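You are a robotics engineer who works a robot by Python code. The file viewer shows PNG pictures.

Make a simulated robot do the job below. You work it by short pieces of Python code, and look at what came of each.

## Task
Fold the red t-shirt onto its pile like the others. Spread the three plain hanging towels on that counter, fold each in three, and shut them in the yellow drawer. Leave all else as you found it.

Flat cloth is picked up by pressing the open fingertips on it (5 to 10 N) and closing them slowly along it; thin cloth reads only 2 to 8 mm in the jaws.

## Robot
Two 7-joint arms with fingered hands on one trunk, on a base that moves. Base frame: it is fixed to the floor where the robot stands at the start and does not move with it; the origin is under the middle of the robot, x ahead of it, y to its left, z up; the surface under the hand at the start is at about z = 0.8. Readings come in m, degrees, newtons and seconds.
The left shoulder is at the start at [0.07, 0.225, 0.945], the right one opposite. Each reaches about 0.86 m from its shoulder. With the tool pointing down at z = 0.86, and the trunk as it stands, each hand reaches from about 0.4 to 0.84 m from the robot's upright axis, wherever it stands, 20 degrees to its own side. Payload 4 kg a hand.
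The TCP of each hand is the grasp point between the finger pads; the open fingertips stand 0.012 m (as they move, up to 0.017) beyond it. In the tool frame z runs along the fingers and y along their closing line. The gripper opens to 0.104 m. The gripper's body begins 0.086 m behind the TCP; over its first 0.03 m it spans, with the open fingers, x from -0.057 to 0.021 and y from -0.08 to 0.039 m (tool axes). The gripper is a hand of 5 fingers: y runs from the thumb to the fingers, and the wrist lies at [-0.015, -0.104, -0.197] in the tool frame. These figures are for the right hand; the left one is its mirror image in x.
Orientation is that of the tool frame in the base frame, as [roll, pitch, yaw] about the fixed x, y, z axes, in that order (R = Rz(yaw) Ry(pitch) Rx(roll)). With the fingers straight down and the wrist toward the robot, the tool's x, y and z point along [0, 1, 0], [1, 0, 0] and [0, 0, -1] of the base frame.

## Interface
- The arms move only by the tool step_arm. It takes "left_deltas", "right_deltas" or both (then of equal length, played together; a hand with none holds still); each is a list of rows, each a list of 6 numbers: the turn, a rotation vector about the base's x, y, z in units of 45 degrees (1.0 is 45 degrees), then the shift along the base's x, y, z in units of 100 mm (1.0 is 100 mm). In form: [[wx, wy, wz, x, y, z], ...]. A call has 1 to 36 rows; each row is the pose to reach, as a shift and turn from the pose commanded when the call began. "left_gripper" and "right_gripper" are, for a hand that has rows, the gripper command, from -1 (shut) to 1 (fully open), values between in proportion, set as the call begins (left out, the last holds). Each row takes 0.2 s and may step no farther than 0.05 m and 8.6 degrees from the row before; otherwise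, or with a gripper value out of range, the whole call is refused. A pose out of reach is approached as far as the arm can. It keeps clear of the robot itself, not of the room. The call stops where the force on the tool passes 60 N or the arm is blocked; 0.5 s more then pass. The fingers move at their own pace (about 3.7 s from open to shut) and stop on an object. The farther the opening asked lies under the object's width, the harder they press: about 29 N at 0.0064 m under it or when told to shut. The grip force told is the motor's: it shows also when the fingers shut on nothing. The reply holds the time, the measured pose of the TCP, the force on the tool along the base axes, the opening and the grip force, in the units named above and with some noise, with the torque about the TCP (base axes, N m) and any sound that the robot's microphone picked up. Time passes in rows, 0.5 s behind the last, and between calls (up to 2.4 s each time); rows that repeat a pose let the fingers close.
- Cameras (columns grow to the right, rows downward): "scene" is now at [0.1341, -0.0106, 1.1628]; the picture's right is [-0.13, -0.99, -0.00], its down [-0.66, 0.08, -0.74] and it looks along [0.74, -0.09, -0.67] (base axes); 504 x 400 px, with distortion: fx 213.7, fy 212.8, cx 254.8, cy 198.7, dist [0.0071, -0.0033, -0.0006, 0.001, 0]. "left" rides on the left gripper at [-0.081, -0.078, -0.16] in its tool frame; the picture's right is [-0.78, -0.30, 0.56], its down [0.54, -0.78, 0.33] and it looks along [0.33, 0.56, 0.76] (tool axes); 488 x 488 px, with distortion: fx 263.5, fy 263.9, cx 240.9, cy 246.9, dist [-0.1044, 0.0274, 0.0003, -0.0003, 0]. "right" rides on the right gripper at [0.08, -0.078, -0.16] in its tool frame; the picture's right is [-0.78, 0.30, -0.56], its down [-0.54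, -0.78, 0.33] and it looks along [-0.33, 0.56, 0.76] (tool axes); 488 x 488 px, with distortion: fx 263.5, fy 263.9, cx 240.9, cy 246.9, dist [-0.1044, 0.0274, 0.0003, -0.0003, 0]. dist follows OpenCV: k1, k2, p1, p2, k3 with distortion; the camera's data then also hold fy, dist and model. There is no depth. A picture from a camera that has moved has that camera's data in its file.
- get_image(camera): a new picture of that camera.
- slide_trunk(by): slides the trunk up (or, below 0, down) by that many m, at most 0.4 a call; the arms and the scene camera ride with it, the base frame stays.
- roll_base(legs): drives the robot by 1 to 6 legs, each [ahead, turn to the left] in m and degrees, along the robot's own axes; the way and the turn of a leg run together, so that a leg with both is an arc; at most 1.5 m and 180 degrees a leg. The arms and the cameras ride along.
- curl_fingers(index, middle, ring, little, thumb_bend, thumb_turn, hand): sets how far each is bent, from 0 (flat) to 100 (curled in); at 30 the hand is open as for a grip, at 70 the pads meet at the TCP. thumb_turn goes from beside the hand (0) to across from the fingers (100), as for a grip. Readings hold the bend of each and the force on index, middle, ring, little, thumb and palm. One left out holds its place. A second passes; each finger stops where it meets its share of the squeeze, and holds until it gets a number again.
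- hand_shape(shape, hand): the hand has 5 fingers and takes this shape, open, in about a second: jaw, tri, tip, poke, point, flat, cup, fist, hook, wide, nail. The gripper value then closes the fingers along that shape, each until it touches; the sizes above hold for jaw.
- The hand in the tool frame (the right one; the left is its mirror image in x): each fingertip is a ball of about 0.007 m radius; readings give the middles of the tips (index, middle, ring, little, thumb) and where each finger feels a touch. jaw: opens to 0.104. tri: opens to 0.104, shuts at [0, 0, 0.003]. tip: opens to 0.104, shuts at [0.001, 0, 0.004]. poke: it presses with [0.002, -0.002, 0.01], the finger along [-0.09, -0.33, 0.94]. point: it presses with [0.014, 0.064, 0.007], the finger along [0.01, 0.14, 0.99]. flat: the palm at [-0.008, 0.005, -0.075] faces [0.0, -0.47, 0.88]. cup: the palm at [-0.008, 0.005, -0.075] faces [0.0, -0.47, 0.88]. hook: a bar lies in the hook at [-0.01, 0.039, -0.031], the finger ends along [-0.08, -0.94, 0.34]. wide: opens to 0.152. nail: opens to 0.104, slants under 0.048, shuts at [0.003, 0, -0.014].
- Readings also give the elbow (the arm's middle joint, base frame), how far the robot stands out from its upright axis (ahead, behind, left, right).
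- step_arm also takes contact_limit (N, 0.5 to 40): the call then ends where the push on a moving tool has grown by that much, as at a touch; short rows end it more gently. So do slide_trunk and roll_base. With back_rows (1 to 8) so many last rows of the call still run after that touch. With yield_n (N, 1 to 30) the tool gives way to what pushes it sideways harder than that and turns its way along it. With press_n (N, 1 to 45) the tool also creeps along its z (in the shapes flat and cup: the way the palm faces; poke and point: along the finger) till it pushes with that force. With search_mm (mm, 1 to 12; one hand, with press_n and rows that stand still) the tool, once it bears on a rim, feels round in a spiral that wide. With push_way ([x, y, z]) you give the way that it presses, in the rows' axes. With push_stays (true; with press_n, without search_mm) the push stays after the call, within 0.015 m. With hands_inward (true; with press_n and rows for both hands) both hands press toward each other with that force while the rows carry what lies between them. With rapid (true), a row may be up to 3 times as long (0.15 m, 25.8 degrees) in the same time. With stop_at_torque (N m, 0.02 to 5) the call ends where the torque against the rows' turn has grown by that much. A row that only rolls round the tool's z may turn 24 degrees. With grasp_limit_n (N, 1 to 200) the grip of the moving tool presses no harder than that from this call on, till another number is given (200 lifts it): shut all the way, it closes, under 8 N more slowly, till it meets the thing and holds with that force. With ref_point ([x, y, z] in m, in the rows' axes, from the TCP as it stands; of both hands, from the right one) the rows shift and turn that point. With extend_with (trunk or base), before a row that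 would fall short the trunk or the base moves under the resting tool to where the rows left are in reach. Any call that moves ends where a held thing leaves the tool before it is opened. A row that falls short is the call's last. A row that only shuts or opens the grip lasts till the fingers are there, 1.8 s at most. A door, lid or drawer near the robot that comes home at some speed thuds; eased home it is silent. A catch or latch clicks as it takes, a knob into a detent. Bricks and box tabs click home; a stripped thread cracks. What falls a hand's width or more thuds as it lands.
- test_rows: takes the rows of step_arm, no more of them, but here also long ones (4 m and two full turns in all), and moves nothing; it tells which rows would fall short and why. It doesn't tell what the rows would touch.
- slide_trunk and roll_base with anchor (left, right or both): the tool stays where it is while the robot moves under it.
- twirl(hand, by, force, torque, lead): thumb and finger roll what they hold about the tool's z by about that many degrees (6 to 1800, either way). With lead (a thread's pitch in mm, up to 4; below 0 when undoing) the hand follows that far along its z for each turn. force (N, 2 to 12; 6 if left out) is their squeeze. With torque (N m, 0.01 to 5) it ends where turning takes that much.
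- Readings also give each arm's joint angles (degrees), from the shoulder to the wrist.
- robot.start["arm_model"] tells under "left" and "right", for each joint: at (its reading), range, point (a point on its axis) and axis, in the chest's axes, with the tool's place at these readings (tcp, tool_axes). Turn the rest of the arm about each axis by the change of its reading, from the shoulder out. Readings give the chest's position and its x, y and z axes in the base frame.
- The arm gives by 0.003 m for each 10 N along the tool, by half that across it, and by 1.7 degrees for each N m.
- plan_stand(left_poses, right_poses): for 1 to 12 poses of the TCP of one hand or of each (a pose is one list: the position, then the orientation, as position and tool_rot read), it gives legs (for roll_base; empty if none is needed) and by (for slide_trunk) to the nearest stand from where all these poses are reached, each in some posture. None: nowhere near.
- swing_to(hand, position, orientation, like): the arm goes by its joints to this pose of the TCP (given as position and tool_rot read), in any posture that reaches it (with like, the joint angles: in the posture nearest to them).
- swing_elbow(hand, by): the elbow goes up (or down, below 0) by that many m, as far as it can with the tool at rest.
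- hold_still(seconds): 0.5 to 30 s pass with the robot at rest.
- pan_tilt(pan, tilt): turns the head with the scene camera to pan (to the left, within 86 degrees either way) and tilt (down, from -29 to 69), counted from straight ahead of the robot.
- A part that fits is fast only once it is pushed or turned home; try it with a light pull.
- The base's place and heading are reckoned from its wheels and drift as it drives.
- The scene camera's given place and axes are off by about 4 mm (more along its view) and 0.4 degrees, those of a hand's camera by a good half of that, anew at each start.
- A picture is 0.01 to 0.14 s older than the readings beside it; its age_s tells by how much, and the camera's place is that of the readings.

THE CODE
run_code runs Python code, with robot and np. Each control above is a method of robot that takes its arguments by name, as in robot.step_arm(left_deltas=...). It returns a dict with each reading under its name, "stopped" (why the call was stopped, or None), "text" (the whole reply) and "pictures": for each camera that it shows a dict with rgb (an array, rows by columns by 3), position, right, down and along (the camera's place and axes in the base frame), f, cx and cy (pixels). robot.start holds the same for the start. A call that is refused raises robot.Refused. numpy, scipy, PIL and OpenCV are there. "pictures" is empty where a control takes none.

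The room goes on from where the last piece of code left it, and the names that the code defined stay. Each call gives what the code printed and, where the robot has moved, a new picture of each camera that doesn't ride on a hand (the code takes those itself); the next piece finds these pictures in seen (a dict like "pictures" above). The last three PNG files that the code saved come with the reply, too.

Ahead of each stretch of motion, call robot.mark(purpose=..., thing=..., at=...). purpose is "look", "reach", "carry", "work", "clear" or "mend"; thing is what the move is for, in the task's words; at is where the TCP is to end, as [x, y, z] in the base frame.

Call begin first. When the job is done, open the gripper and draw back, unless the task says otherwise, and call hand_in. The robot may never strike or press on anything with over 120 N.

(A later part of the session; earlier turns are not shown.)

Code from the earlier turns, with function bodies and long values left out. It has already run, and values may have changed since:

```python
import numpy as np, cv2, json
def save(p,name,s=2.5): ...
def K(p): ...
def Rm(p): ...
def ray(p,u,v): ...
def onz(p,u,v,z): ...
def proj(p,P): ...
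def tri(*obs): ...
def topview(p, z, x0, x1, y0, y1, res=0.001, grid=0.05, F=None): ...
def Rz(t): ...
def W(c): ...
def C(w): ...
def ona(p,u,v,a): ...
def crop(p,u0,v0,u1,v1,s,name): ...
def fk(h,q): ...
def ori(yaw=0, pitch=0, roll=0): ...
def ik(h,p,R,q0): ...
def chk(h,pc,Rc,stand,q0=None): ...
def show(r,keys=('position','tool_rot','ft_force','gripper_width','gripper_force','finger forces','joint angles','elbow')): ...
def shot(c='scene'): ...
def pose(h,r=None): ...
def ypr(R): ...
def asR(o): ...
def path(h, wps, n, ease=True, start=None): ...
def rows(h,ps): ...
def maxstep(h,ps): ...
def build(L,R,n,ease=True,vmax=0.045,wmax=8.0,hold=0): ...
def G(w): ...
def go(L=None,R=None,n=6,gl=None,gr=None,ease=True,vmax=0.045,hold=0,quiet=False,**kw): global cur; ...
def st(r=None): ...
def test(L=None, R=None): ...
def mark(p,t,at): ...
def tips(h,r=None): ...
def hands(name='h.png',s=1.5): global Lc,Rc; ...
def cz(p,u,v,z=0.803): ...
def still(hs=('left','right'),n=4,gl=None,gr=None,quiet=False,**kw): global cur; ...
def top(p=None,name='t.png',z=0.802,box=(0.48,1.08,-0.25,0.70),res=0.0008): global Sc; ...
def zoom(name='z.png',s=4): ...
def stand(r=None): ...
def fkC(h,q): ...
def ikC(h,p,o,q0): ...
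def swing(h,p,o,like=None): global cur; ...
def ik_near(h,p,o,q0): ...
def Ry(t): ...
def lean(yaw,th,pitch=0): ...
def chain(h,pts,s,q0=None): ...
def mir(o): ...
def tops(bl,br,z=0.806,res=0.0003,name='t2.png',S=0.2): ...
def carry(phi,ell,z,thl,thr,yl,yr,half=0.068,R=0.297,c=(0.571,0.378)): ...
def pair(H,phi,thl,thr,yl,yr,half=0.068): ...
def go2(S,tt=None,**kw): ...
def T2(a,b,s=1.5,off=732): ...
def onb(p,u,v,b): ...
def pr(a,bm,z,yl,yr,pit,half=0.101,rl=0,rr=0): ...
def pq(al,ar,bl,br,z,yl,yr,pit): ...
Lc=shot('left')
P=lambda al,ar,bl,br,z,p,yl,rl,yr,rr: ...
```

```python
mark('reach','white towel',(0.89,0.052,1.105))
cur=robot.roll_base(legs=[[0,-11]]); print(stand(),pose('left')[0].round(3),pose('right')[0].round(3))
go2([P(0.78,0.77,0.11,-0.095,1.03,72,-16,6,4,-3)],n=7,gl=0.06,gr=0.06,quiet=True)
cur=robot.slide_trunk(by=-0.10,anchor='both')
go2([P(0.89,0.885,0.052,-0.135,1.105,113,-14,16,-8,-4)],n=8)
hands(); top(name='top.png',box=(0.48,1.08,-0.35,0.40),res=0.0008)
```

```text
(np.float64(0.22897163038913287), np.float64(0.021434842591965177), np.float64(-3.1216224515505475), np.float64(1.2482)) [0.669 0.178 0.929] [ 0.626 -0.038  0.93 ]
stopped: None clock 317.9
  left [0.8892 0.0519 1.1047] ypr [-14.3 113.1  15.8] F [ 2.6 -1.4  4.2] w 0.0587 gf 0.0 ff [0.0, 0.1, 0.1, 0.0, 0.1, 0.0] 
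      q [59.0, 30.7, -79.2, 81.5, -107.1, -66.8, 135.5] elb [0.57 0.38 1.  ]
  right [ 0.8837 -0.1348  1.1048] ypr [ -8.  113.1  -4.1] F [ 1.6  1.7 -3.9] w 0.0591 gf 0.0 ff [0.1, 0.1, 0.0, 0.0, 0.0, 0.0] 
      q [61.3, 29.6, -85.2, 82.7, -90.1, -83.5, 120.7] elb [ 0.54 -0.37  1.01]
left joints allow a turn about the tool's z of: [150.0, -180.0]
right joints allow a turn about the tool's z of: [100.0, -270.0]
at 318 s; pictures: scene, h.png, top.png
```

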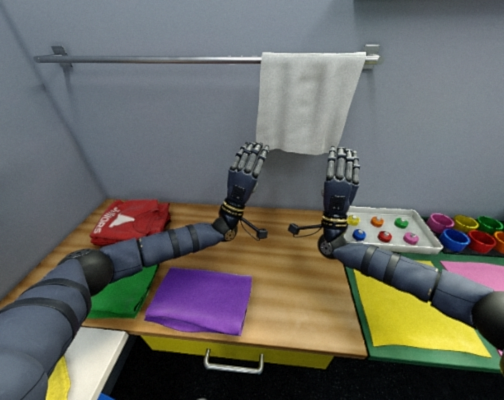

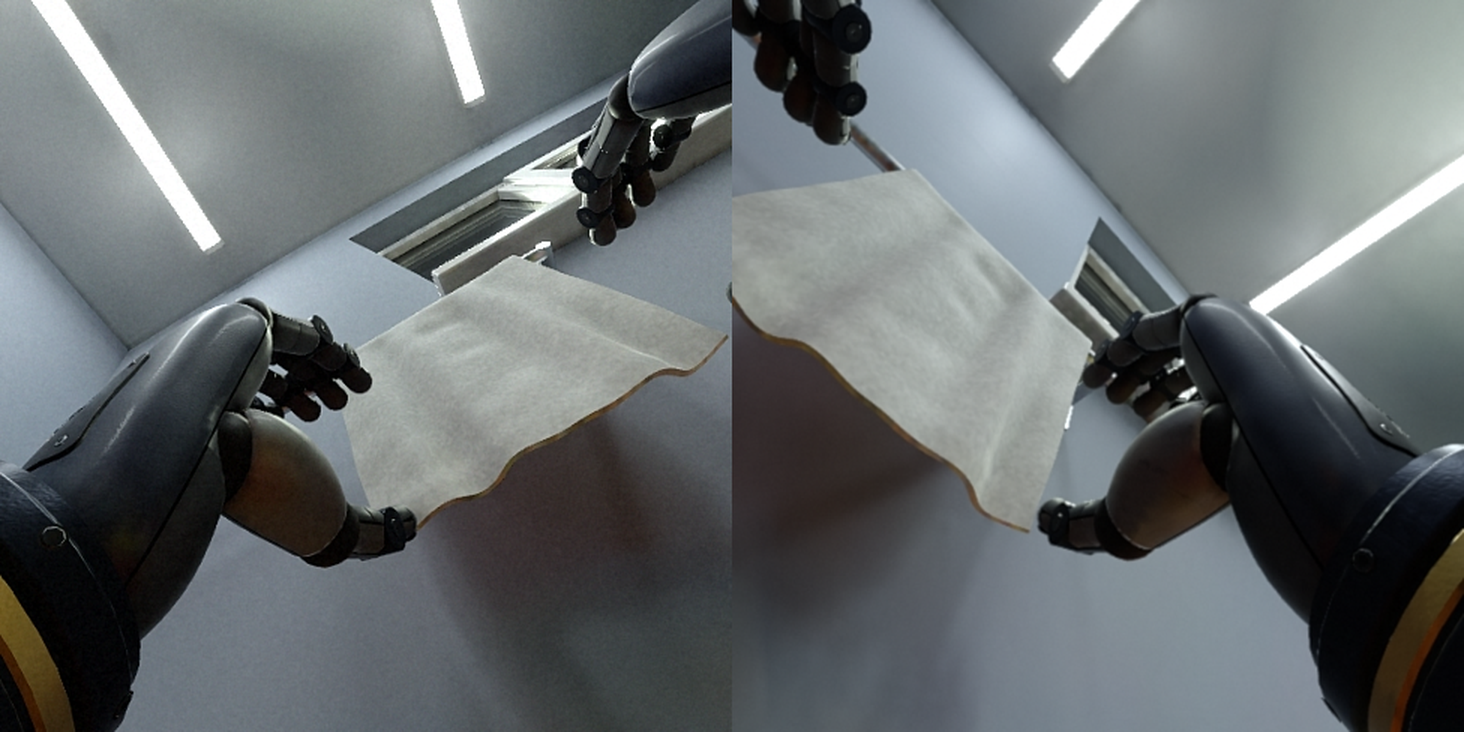

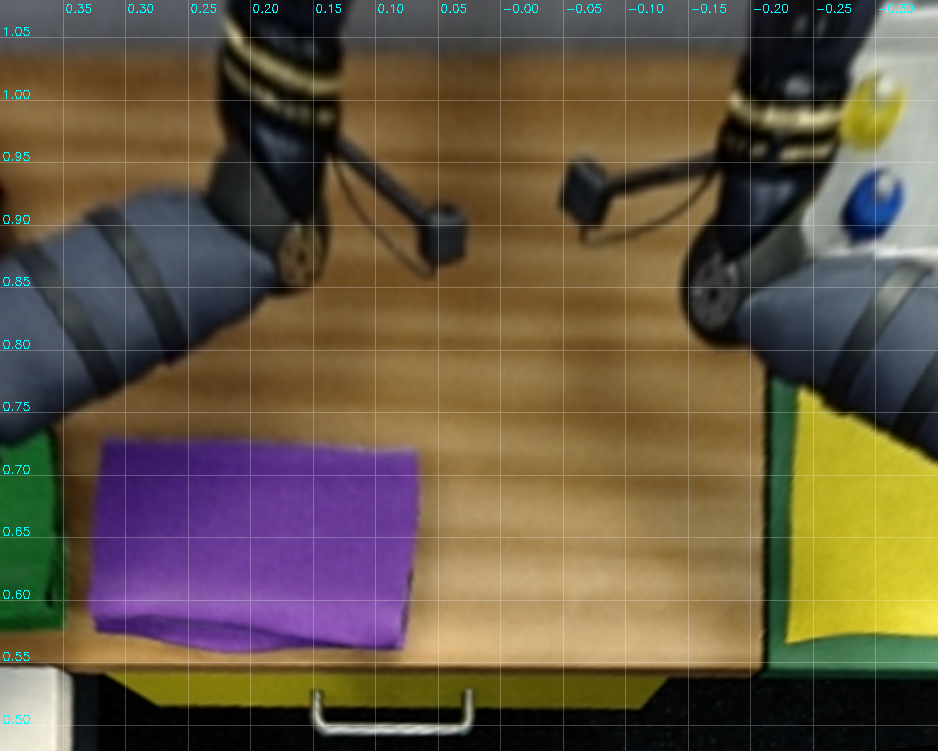

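```python
print('right corner',T2((727,336),(1028,531)))
print('kink',T2((685,373),(977,508)))
for a in (0.94,0.95,0.96): print(a,ona(Lc,418/1.5,528/1.5,a).round(3))
print(tips('left').round(3),tips('right').round(3))
```

```text
right corner (array([ 0.939, -0.152,  1.086]), [0.0004, 0.0004])
kink (array([ 0.951, -0.125,  1.089]), [0.0002, 0.0002])
0.94 [0.94  0.051 1.088]
0.95 [0.95  0.052 1.096]
0.96 [0.96  0.053 1.104]
[[0.875 0.04  1.137]
 [0.878 0.056 1.141]
 [0.879 0.073 1.145]
 [0.872 0.09  1.147]
 [0.909 0.056 1.072]] [[ 0.874 -0.124  1.14 ]
 [ 0.873 -0.142  1.141]
 [ 0.866 -0.158  1.141]
 [ 0.852 -0.171  1.141]
 [ 0.901 -0.139  1.071]]
at 318 s; pictures: none, as the robot has not moved
```

```python
mark('reach','white towel',(0.956,0.051,1.116))
def P2(al,ar,bl,br,zl,zr,p,yl,rl,yr,rr): return ((np.array([al,bl,zl]),ori(yl,p,rl)),(np.array([ar,br,zr]),ori(yr,p,rr)))
go2([P2(0.937,0.932,0.051,-0.134,1.107,1.100,113,-14,16,-8,-4),P2(0.956,0.951,0.051,-0.134,1.116,1.108,114,-14,16,-8,-4)],n=5,quiet=True)
still(n=1,gl=0,gr=0)
hands()
```

```text
stopped: None clock 322.4
  left [0.9565 0.051  1.1152] ypr [-13.7 113.7  16.1] F [ 2.1 -1.7  4.8] w 0.0 gf 29.0 ff [0.0, 0.0, 0.0, 0.0, 0.0, 0.1] 
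      q [64.5, 22.5, -79.7, 61.8, -109.5, -67.9, 147.1] elb [0.6  0.34 1.02]
  right [ 0.9516 -0.1343  1.1072] ypr [ -8.3 114.   -3.9] F [ 0.2  1.8 -3.4] w 0.0 gf 29.4 ff [0.0, 0.1, 0.1, 0.1, 0.0, 0.1] 
      q [65.3, 20.0, -85.6, 61.3, -89.8, -82.1, 132.2] elb [ 0.57 -0.32  1.02]
left joints allow a turn about the tool's z of: [160.0, -60.0]
right joints allow a turn about the tool's z of: [60.0, -310.0]
at 323 s; pictures: scene, h.png
```

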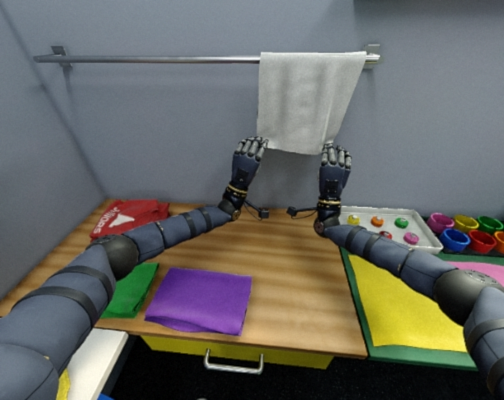

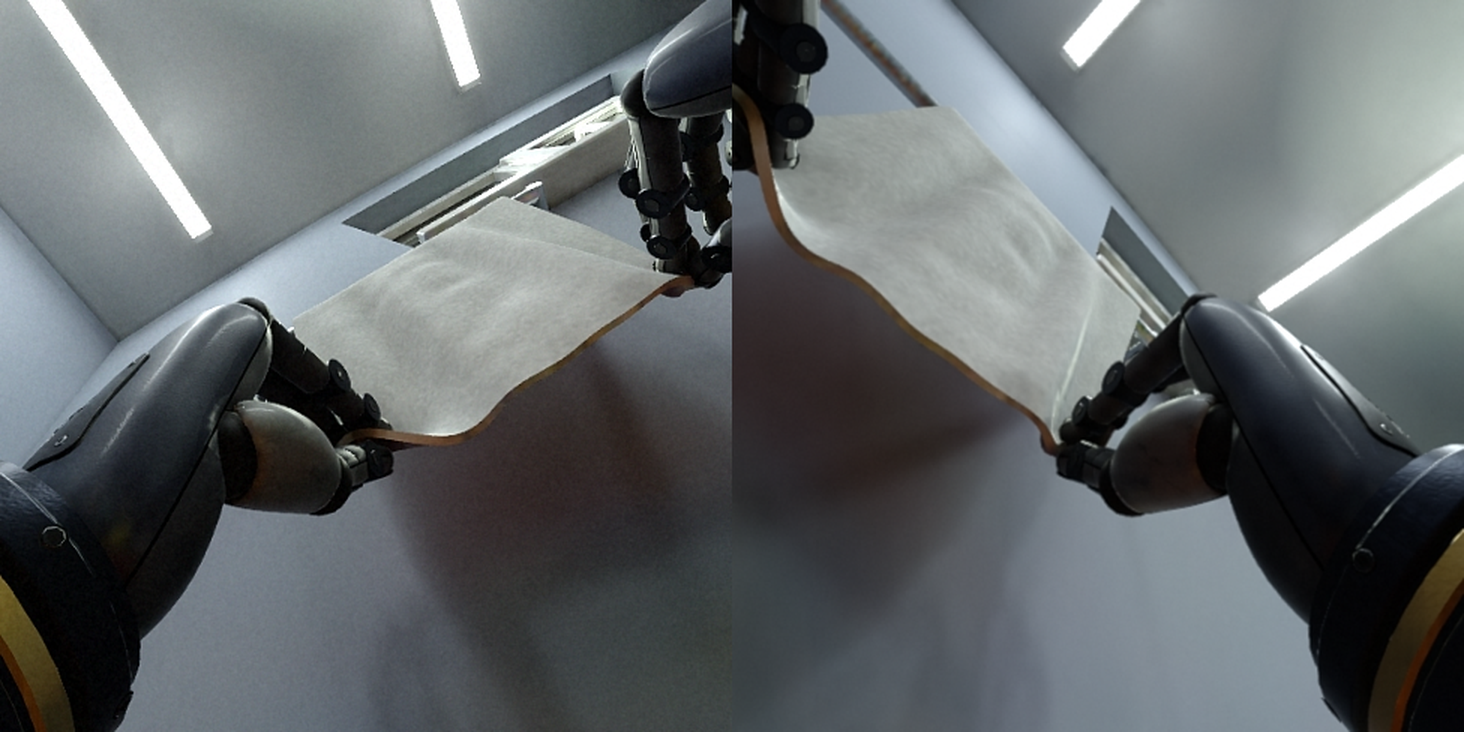

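```python
mark('carry','white towel',(0.59,0.068,1.29))
go2([P(0.88,0.88,0.056,-0.138,1.17,103,-14,12,-2,-3),P(0.79,0.79,0.059,-0.142,1.29,88,-14,6,5,0)],n=10)
hands()
```

```text
stopped: None clock 325.5
  left [0.7898 0.0586 1.2906] ypr [-14.1  88.    6.2] F [ 1.1 -0.8  3.5] w 0.0 gf 28.9 ff [0.0, 0.1, 0.1, 0.1, 0.0, 0.0] 
      q [74.0, 39.0, -62.8, 128.7, -28.8, -63.4, 74.5] elb [0.58 0.42 1.08]
  right [ 0.79   -0.1421  1.2903] ypr [ 5.3 88.  -0.1] F [ 2.   1.  -3.5] w 0.0 gf 28.9 ff [0.0, 0.0, 0.0, 0.0, 0.1, 0.0] 
      q [81.4, 50.8, -71.1, 129.5, -29.3, -66.1, 90.6] elb [ 0.49 -0.46  1.12]
left joints allow a turn about the tool's z of: [110.0, -110.0]
right joints allow a turn about the tool's z of: [120.0, -100.0]
at 326 s; pictures: scene, h.png
```

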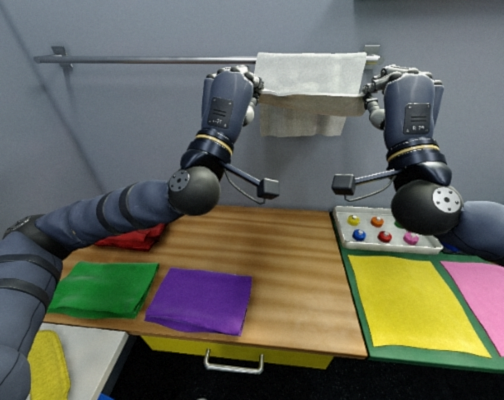

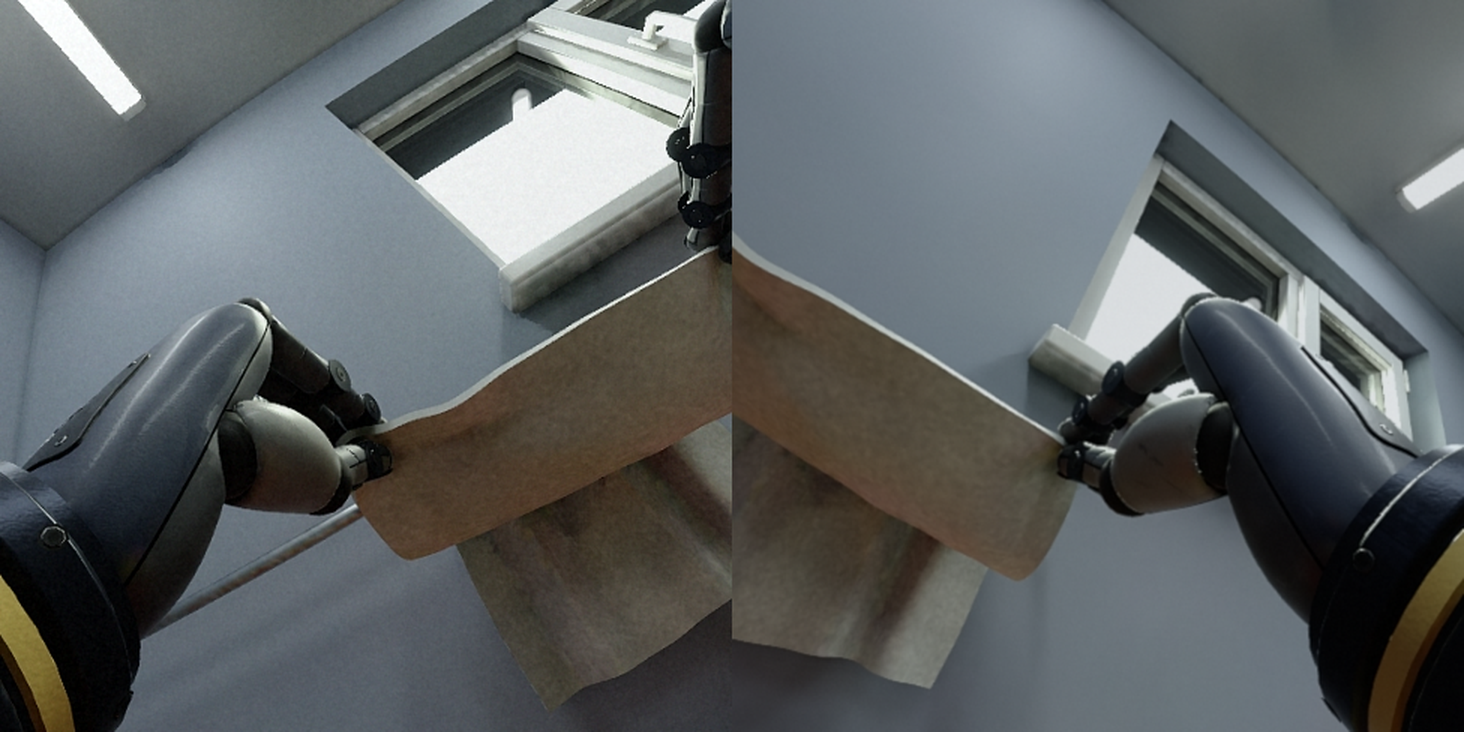

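```python
cur=robot.roll_base(legs=[[-0.195,0]]); st(); print(stand())
```

```text
stopped: None clock 327.9
  left [0.5972 0.0699 1.2897] ypr [-14.   88.1   6.2] F [ 2.4 -2.7  1.5] w 0.0 gf 29.0 ff [0.0, 0.0, 0.0, 0.1, 0.1, 0.0] 
      q [73.9, 39.1, -62.8, 128.6, -29.0, -63.3, 74.6] elb [0.39 0.43 1.08]
  right [ 0.5974 -0.1309  1.2895] ypr [ 5.4 88.1 -0.1] F [ 0.7  1.1 -3.3] w 0.0 gf 29.5 ff [0.0, 0.1, 0.0, 0.0, 0.1, 0.1] 
      q [81.3, 50.8, -71.1, 129.5, -29.5, -66.1, 90.7] elb [ 0.3  -0.45  1.12]
(np.float64(0.03574082737640519), np.float64(0.031855819852108745), np.float64(-3.0498904148781003), np.float64(1.1494))
at 328 s; pictures: scene
```

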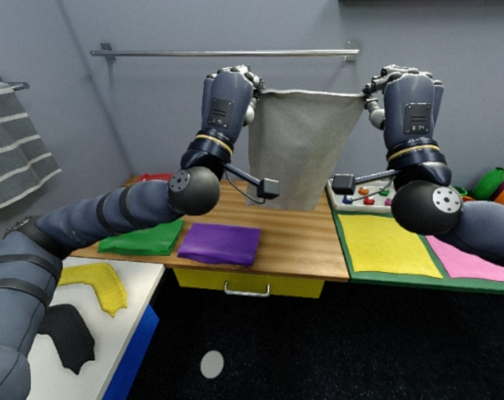

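```python
hands(); Sc=shot(); save(Sc['rgb'],'s.png',2)
S=[pr(0.53,-0.045,1.275,-15,9,85,rl=3),pr(0.503,-0.056,1.235,-17,14,79),pr(0.508,-0.059,1.165,-19,18,73),pr(0.545,-0.06,1.125,-20,20,68)]
test(L=[x[0] for x in S],R=[x[1] for x in S])
```

```text
left hand would fall short: row 2, 3 (row 2: joint 4 at its end (1 is at the shoulder); short by 0.017 m and 2.0 degrees; another posture of the arm reaches the last pose; with extend_with the robot looks for a place from which the rows are in reach)
right hand would fall short: row 2, 3, 4 (row 2: joint 4 at its end (1 is at the shoulder); short by 0.047 m and 7.0 degrees; another posture of the arm reaches the last pose; with extend_with the robot looks for a place from which the rows are in reach)
left fingertips at the last pose, as now bent (base frame): [[0.516, -0.185, 1.129], [0.528, -0.171, 1.125], [0.534, -0.157, 1.126], [0.538, -0.138, 1.133], [0.516, -0.176, 1.119]]
right fingertips at the last pose, as now bent (base frame): [[0.441, -0.356, 1.126], [0.442, -0.368, 1.126], [0.435, -0.39, 1.126], [0.424, -0.404, 1.132], [0.436, -0.361, 1.114]]
at 331 s; pictures: scene, h.png, s.png
```

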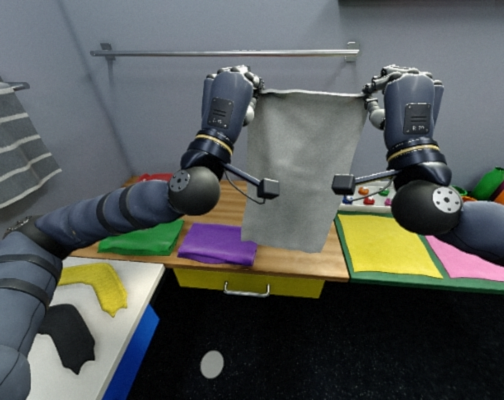

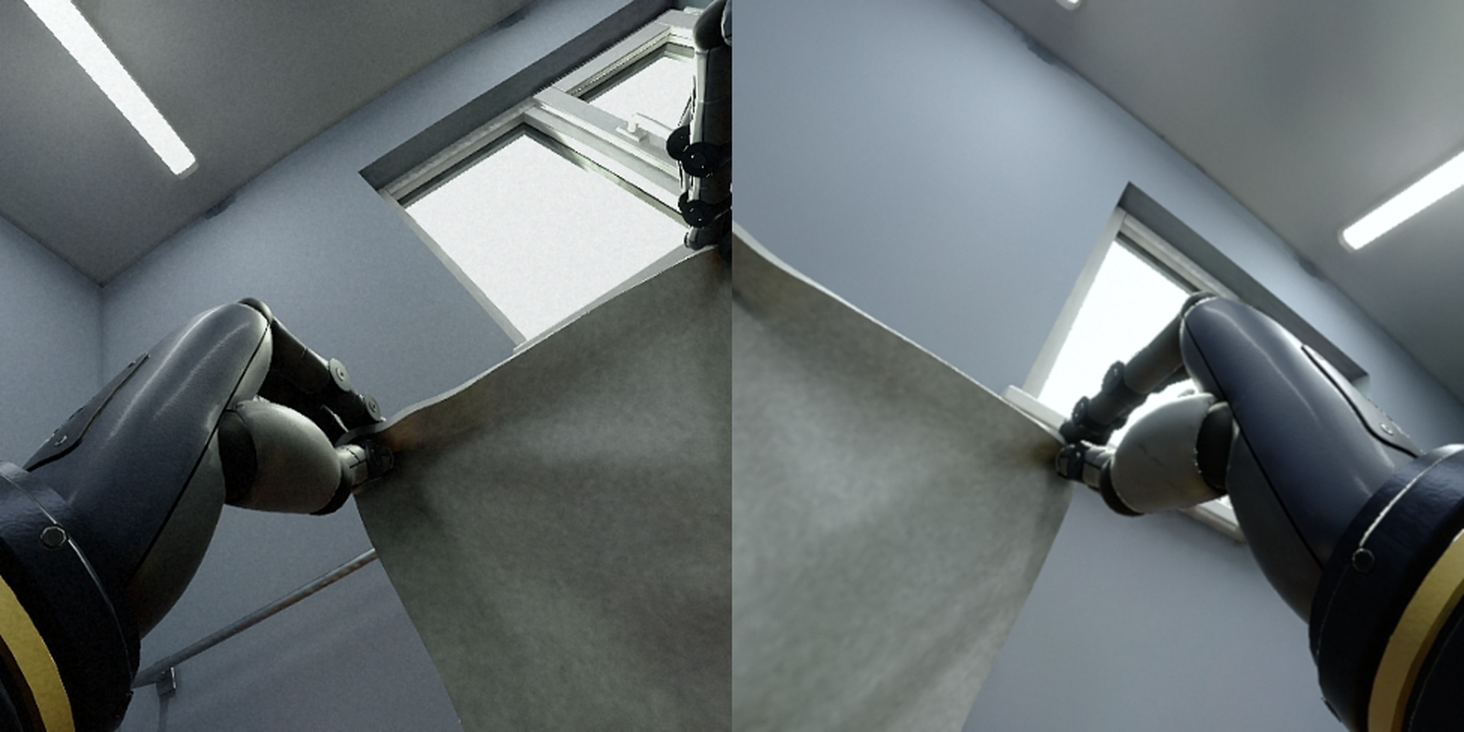

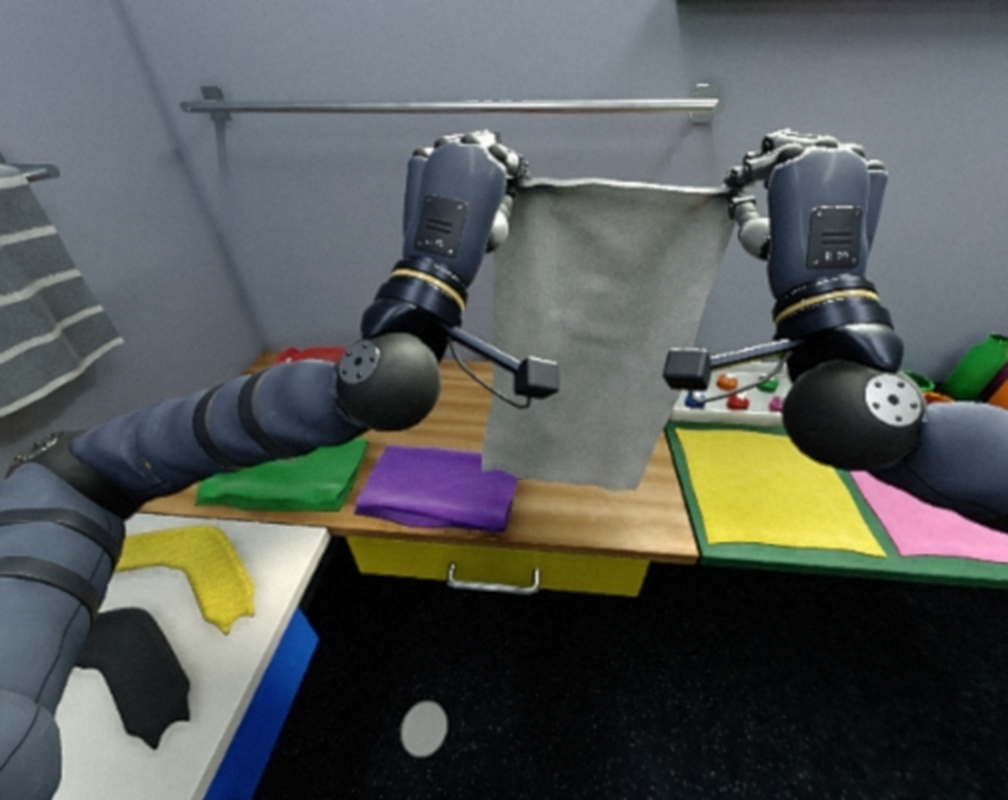

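```python
print(ona(Sc,242,234.5,0.602).round(3),ona(Sc,318.5,244,0.602).round(3))
s=(-0.035,0.036,-3.05,1.15)
S=[pr(0.512,-0.05,1.26,-15,9,83),pr(0.51,-0.062,1.165,-18,16,74),pr(0.545,-0.064,1.07,-20,19,68)]
chain('left',[x[0] for x in S],s); chain('right',[x[1] for x in S],s)
```

```text
[0.602 0.112 0.895] [ 0.602 -0.116  0.875]
  l [0.512 0.051 1.26 ] err 0.0 marg 13 q [ 62.  28. -54. 131. -29. -68.  65.] elb [0.32 0.38 1.02] wr [0.31 0.12 1.18]
  l [0.51  0.039 1.165] err 0.0 marg 12 q [ 45.  26. -51. 132. -30. -62.  60.] elb [0.28 0.38 0.94] wr [0.31 0.12 1.12]
  l [0.545 0.037 1.07 ] err 0.0 marg 20 q [ 34.  27. -49. 124. -35. -48.  65.] elb [0.23 0.38 0.91] wr [0.34 0.13 1.05]
  r [ 0.512 -0.151  1.26 ] err 0.0 marg 10 q [ 65.  56. -55. 134. -24. -56.  86.] elb [ 0.19 -0.47  1.08] wr [ 0.31 -0.2   1.18]
  r [ 0.51  -0.163  1.165] err 0.0 marg 10 q [ 43.  62. -44. 134. -27. -41.  90.] elb [ 0.13 -0.48  1.04] wr [ 0.3  -0.24  1.12]
  r [ 0.545 -0.165  1.07 ] err 0.0 marg 21 q [ 27.  54. -35. 123. -32. -26.  86.] elb [ 0.12 -0.46  0.98] wr [ 0.34 -0.25  1.05]
at 331 s; pictures: none, as the robot has not moved
```

```python
cur=robot.roll_base(legs=[[-0.075,0]]); print(stand(),pose('left')[0].round(3))
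def pw(a,bm,z,yl,yr,pit,half=0.101,da=0,dz=0,rr=0): return ((np.array([a+da,bm+half,z+dz]),ori(yl,pit)),(np.array([a,bm-half,z]),ori(yr,pit,rr)))
go2([pw(0.508,-0.055,1.255,-15,9,83,dz=-0.012),pw(0.508,-0.064,1.17,-18,16,74,dz=-0.012),pw(0.54,-0.066,1.085,-20,19,68,dz=-0.012)],n=12)
Sc=shot(); save(Sc['rgb'],'s.png',2)
```

```text
(np.float64(-0.03825044797568467), np.float64(0.0359376297167668), np.float64(-3.0139879111762498), np.float64(1.1494)) [0.523 0.074 1.289]
stopped: None clock 338.9
  left [0.5378 0.0351 1.0744] ypr [-20.   68.   -0.1] F [ 1.3 -2.3  4.3] w 0.0 gf 28.6 ff [0.0, 0.0, 0.0, 0.0, 0.0, 0.0] 
      q [56.3, 37.0, -73.1, 124.2, -36.2, -62.3, 85.8] elb [0.28 0.43 1.  ]
  right [ 0.5382 -0.1668  1.0859] ypr [19.1 68.   0.1] F [ 1.   0.7 -2.1] w 0.0 gf 29.2 ff [0.0, 0.0, 0.1, 0.0, 0.0, 0.0] 
      q [62.6, 66.4, -76.0, 124.8, -43.6, -39.6, 114.6] elb [ 0.14 -0.49  1.08]
left joints allow a turn about the tool's z of: [130.0, -110.0]
right joints allow a turn about the tool's z of: [130.0, -30.0]
at 339 s; pictures: scene, s.png
```

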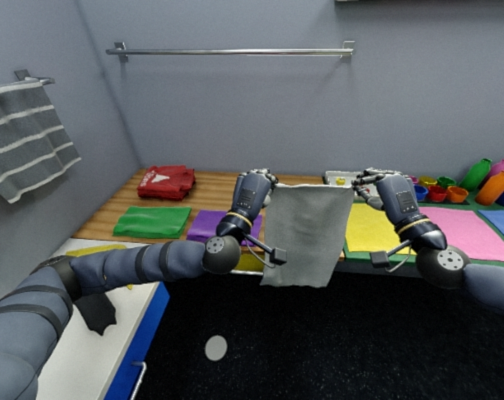

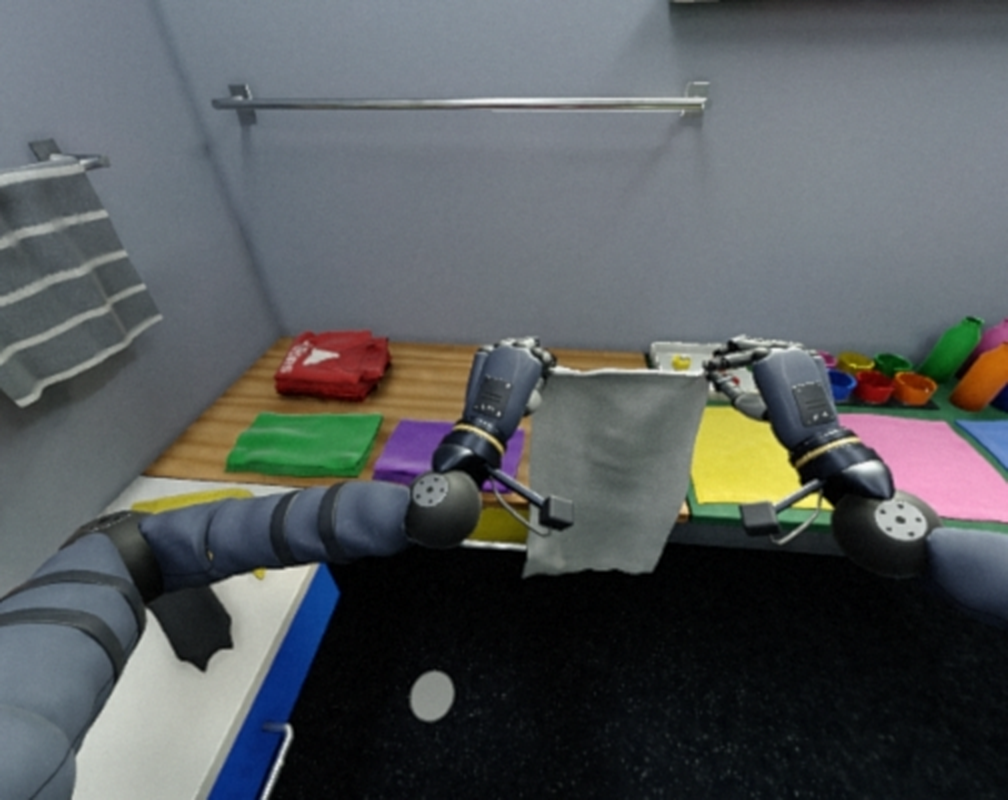

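```python
Sc=shot()
for u,v in ((529,495),(683,500),(522,577),(652,573)): print(ona(Sc,u/2,v/2,0.542).round(3))
print('wood right front corner',cz(Sc,692/2,516/2,0.802),'purple',cz(Sc,517/2,487/2,0.805))
save(Sc['rgb'][180:320,200:420],'a.png',5)
```

```text
[0.542 0.048 0.825]
[ 0.542 -0.19   0.839]
[0.542 0.055 0.573]
[ 0.542 -0.186  0.625]
wood right front corner [ 0.5414 -0.2128  0.802 ] purple [0.5739 0.0694 0.805 ]
at 341 s; pictures: a.png
```

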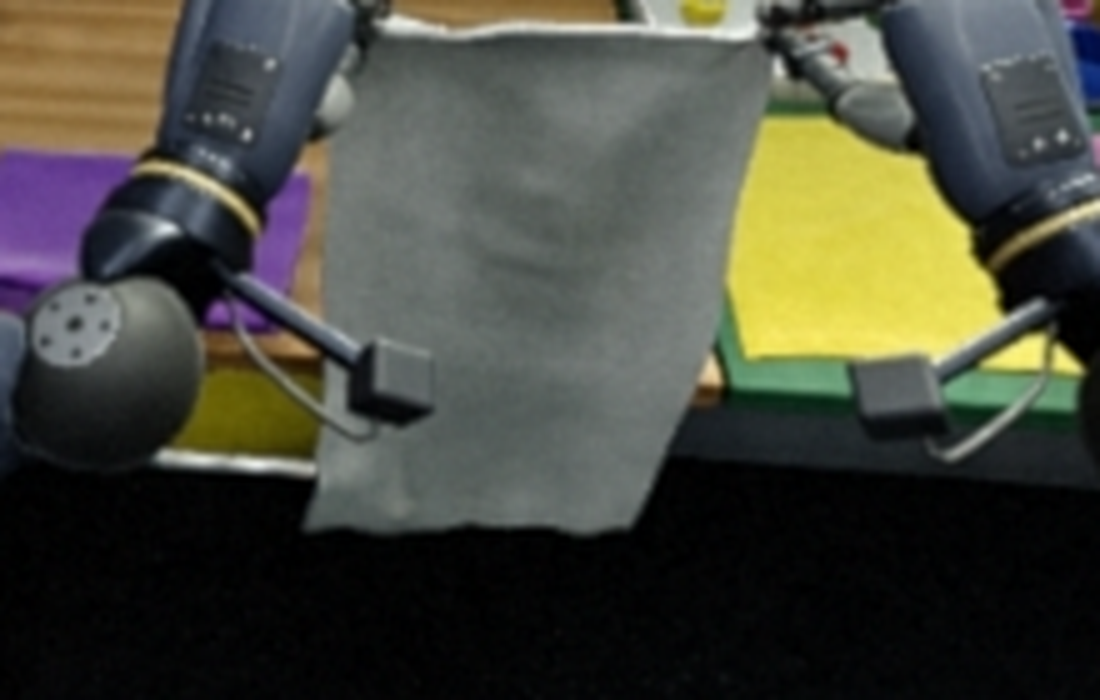

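```python
mark('carry','white towel',(0.955,0.035,0.828))
go2([pw(0.548,-0.057,1.018,-18,17,58,dz=-0.009,da=-0.004)],n=4,quiet=True)
cur=robot.roll_base(legs=[[0.262,0]]); st(); print(stand())
hands(); top(name='top.png',box=(0.45,1.08,-0.35,0.40),res=0.0008)
```

```text
stopped: None clock 344.8
  left [0.8034 0.0257 1.0107] ypr [-18.4  58.4   0.1] F [ 2.4 -0.6  3.3] w 0.0 gf 29.4 ff [0.0, 0.0, 0.0, 0.1, 0.0, 0.0] 
      q [54.2, 37.5, -75.3, 122.0, -30.3, -63.5, 84.3] elb [0.54 0.41 0.99]
  right [ 0.8061 -0.1767  1.0191] ypr [16.6 58.2 -0.4] F [-1.2  0.9 -1.3] w 0.0 gf 29.3 ff [0.0, 0.1, 0.0, 0.0, 0.0, 0.1] 
      q [63.5, 62.7, -82.1, 122.3, -34.3, -41.5, 106.0] elb [ 0.41 -0.5   1.08]
(np.float64(0.2191499137364237), np.float64(0.021250771969931883), np.float64(-3.3445527102586086), np.float64(1.1498))
at 346 s; pictures: scene, h.png, top.png
```

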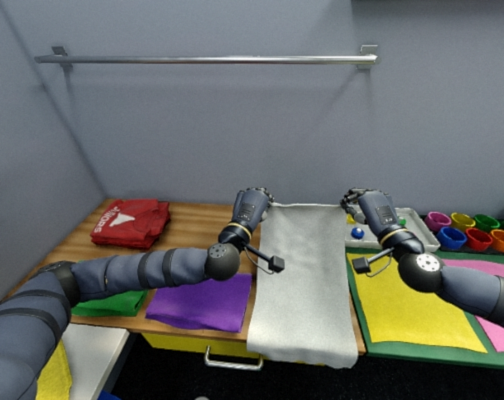

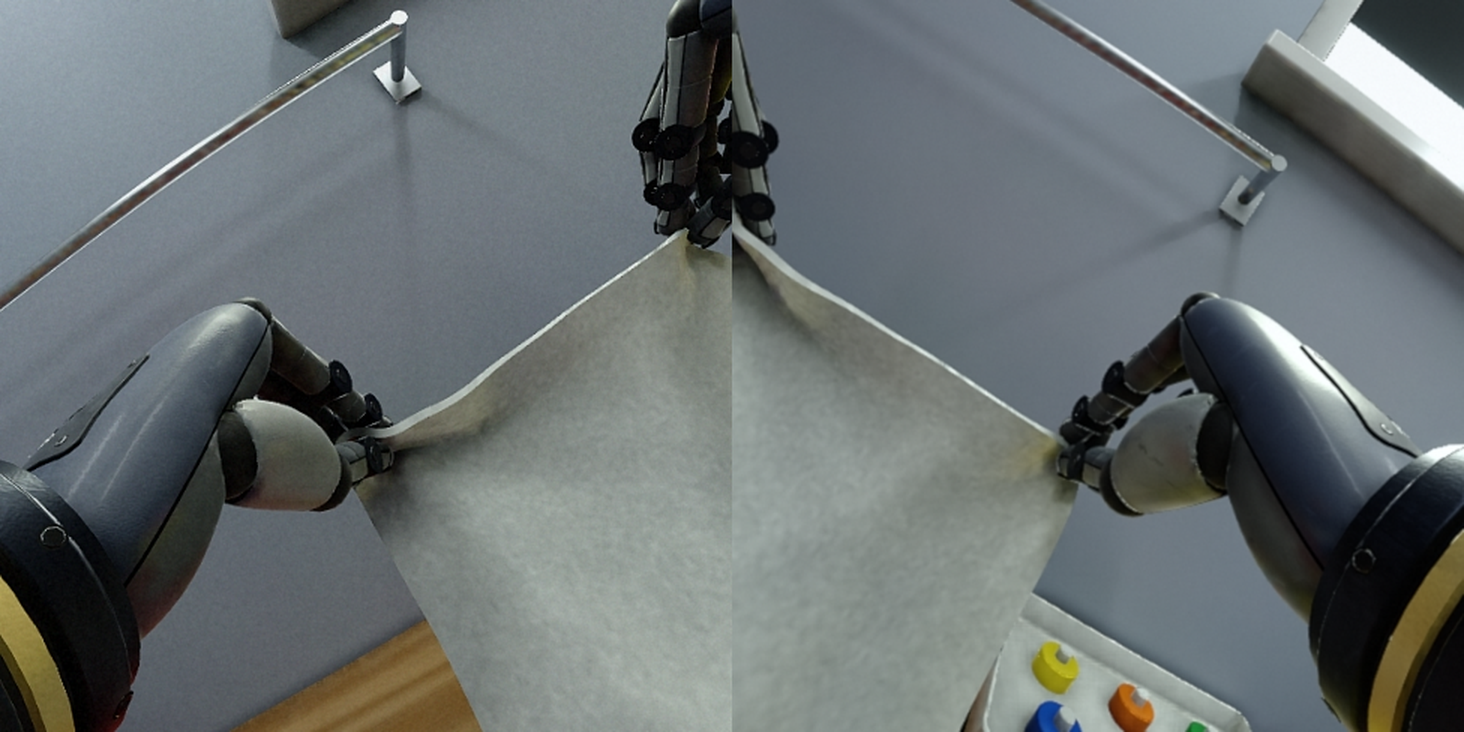

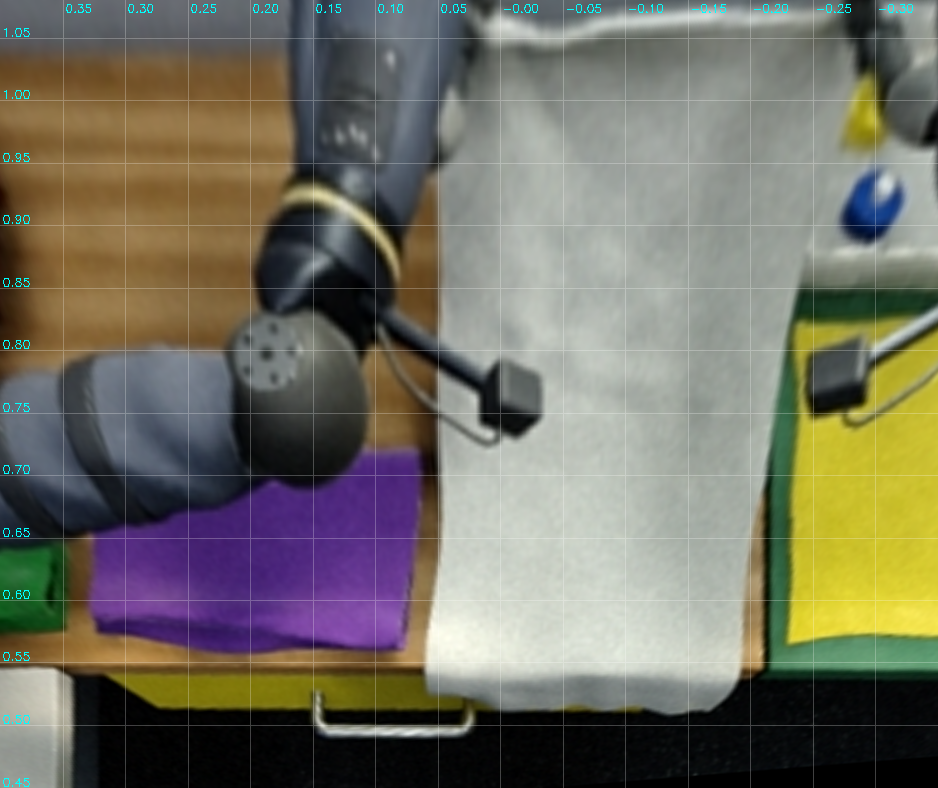

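```python
S=[pw(0.875,-0.068,0.95,-14,13,44,0.102,da=-0.008,dz=-0.005),pw(0.935,-0.064,0.872,-11,10,28,0.102,da=-0.012,dz=-0.002),pw(0.966,-0.062,0.829,-10,9,15,0.102,da=-0.012)]
go2(S,tt=[0.38,0.78,1],n=11)
hands(); top(name='top.png',box=(0.45,1.08,-0.35,0.40),res=0.0008); print(tips('right').round(3))
```

```text
stopped: None clock 350.0
  left [0.9558 0.0399 0.8267] ypr [-9.9 15.  -0.2] F [-0.  -2.7  2.5] w 0.0 gf 29.3 ff [0.0, 0.1, 0.0, 0.0, 0.0, 0.0] 
      q [66.6, 18.6, -79.2, 68.0, 25.0, -49.8, 60.3] elb [0.6  0.31 1.03]
  right [ 0.9681 -0.164   0.8279] ypr [ 9.1 15.2  0.1] F [ 0.7  1.1 -1.6] w 0.0 gf 28.8 ff [0.1, 0.1, 0.1, 0.0, 0.0, 0.0] 
      q [85.1, 25.0, -113.0, 63.7, 45.3, -25.5, 65.7] elb [ 0.58 -0.35  1.12]
left joints allow a turn about the tool's z of: [30.0, -80.0]
right joints allow a turn about the tool's z of: [90.0, -10.0]
[[ 0.97  -0.158  0.824]
 [ 0.973 -0.171  0.826]
 [ 0.972 -0.191  0.828]
 [ 0.974 -0.207  0.839]
 [ 0.958 -0.166  0.822]]
at 350 s; pictures: scene, h.png, top.png
```

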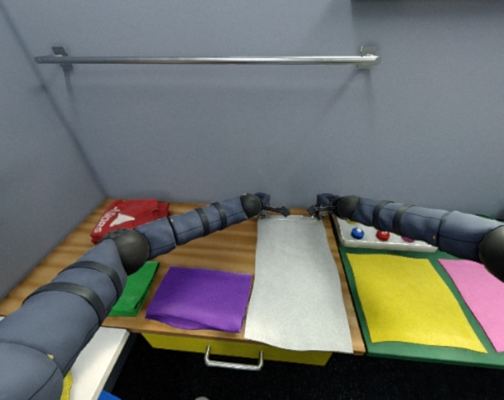

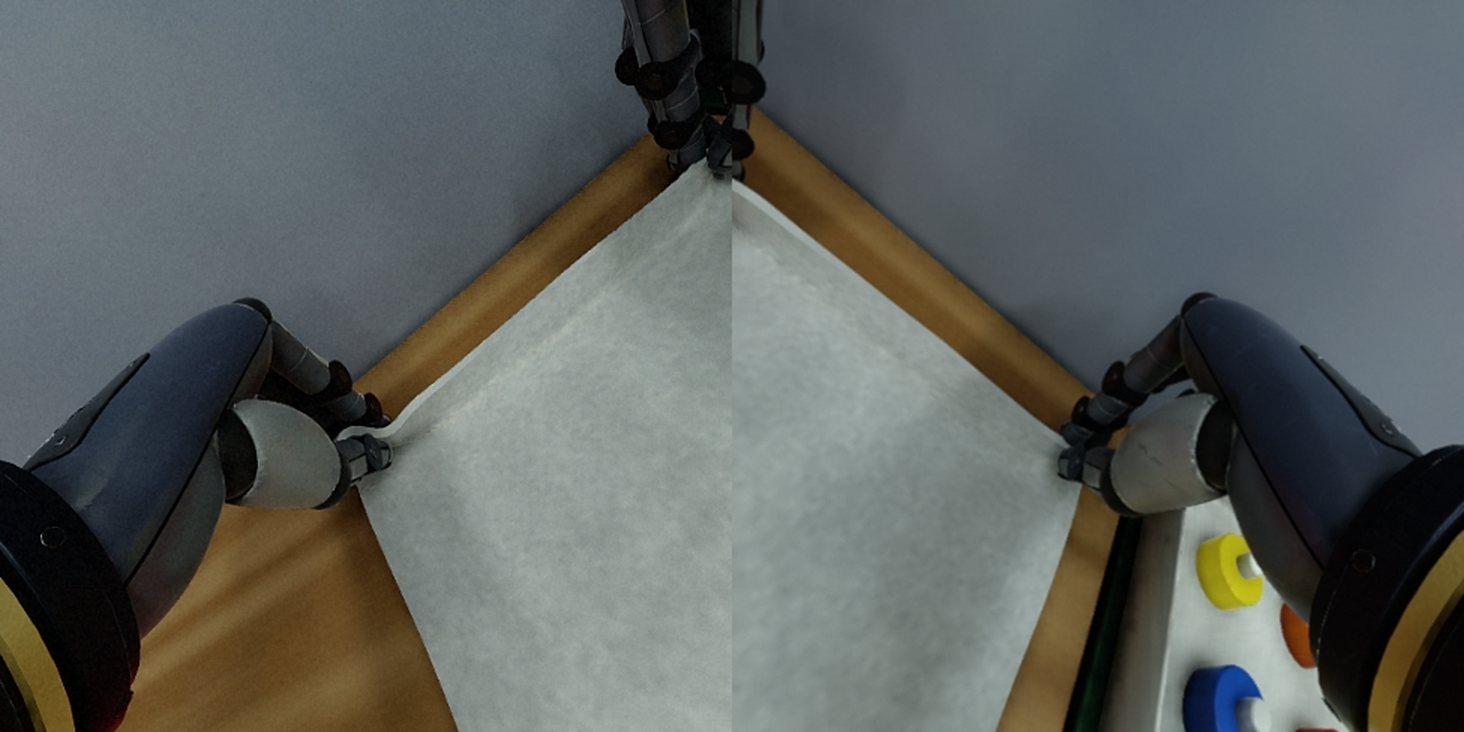

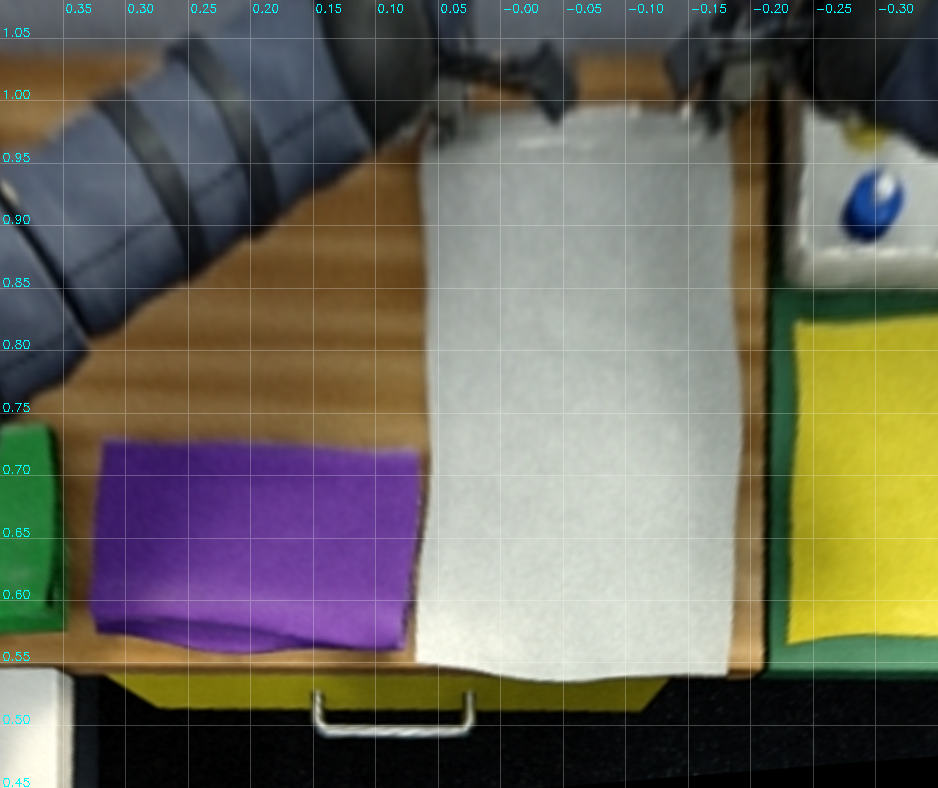

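```python
go2([pw(0.976,-0.062,0.827,-10,9,15,0.102,da=-0.011)],n=2,quiet=True)
mark('clear','white towel',(0.97,0.04,0.852))
go2([pw(0.976,-0.062,0.837,-10,9,14,0.102,da=-0.005),pw(0.975,-0.062,0.852,-10,9,9,0.102,da=-0.002)],n=5,gl=0.045,gr=0.042)
cur=robot.hold_still(seconds=1)
hands(); top(name='top.png',box=(0.45,1.08,-0.35,0.40),res=0.0008)
```

```text
stopped: None clock 352.3
  left [0.9723 0.0401 0.8519] ypr [-10.2   9.   -0.2] F [0.9 0.4 3.4] w 0.0455 gf 0.1 ff [0.1, 0.1, 0.0, 0.1, 0.0, 0.0] 
      q [71.6, 15.0, -77.8, 59.5, 38.6, -51.9, 48.3] elb [0.62 0.29 1.05]
  right [ 0.9752 -0.1636  0.8518] ypr [ 9.1  8.9 -0.2] F [ 1.1  0.6 -0.6] w 0.0429 gf 0.1 ff [0.0, 0.0, 0.0, 0.0, 0.0, 0.0] 
      q [90.8, 20.8, -118.1, 57.7, 72.1, -27.5, 46.0] elb [ 0.59 -0.33  1.14]
left joints allow a turn about the tool's z of: [60.0, -60.0]
right joints allow a turn about the tool's z of: [70.0, 0.0]
at 353 s; pictures: scene, h.png, top.png
```

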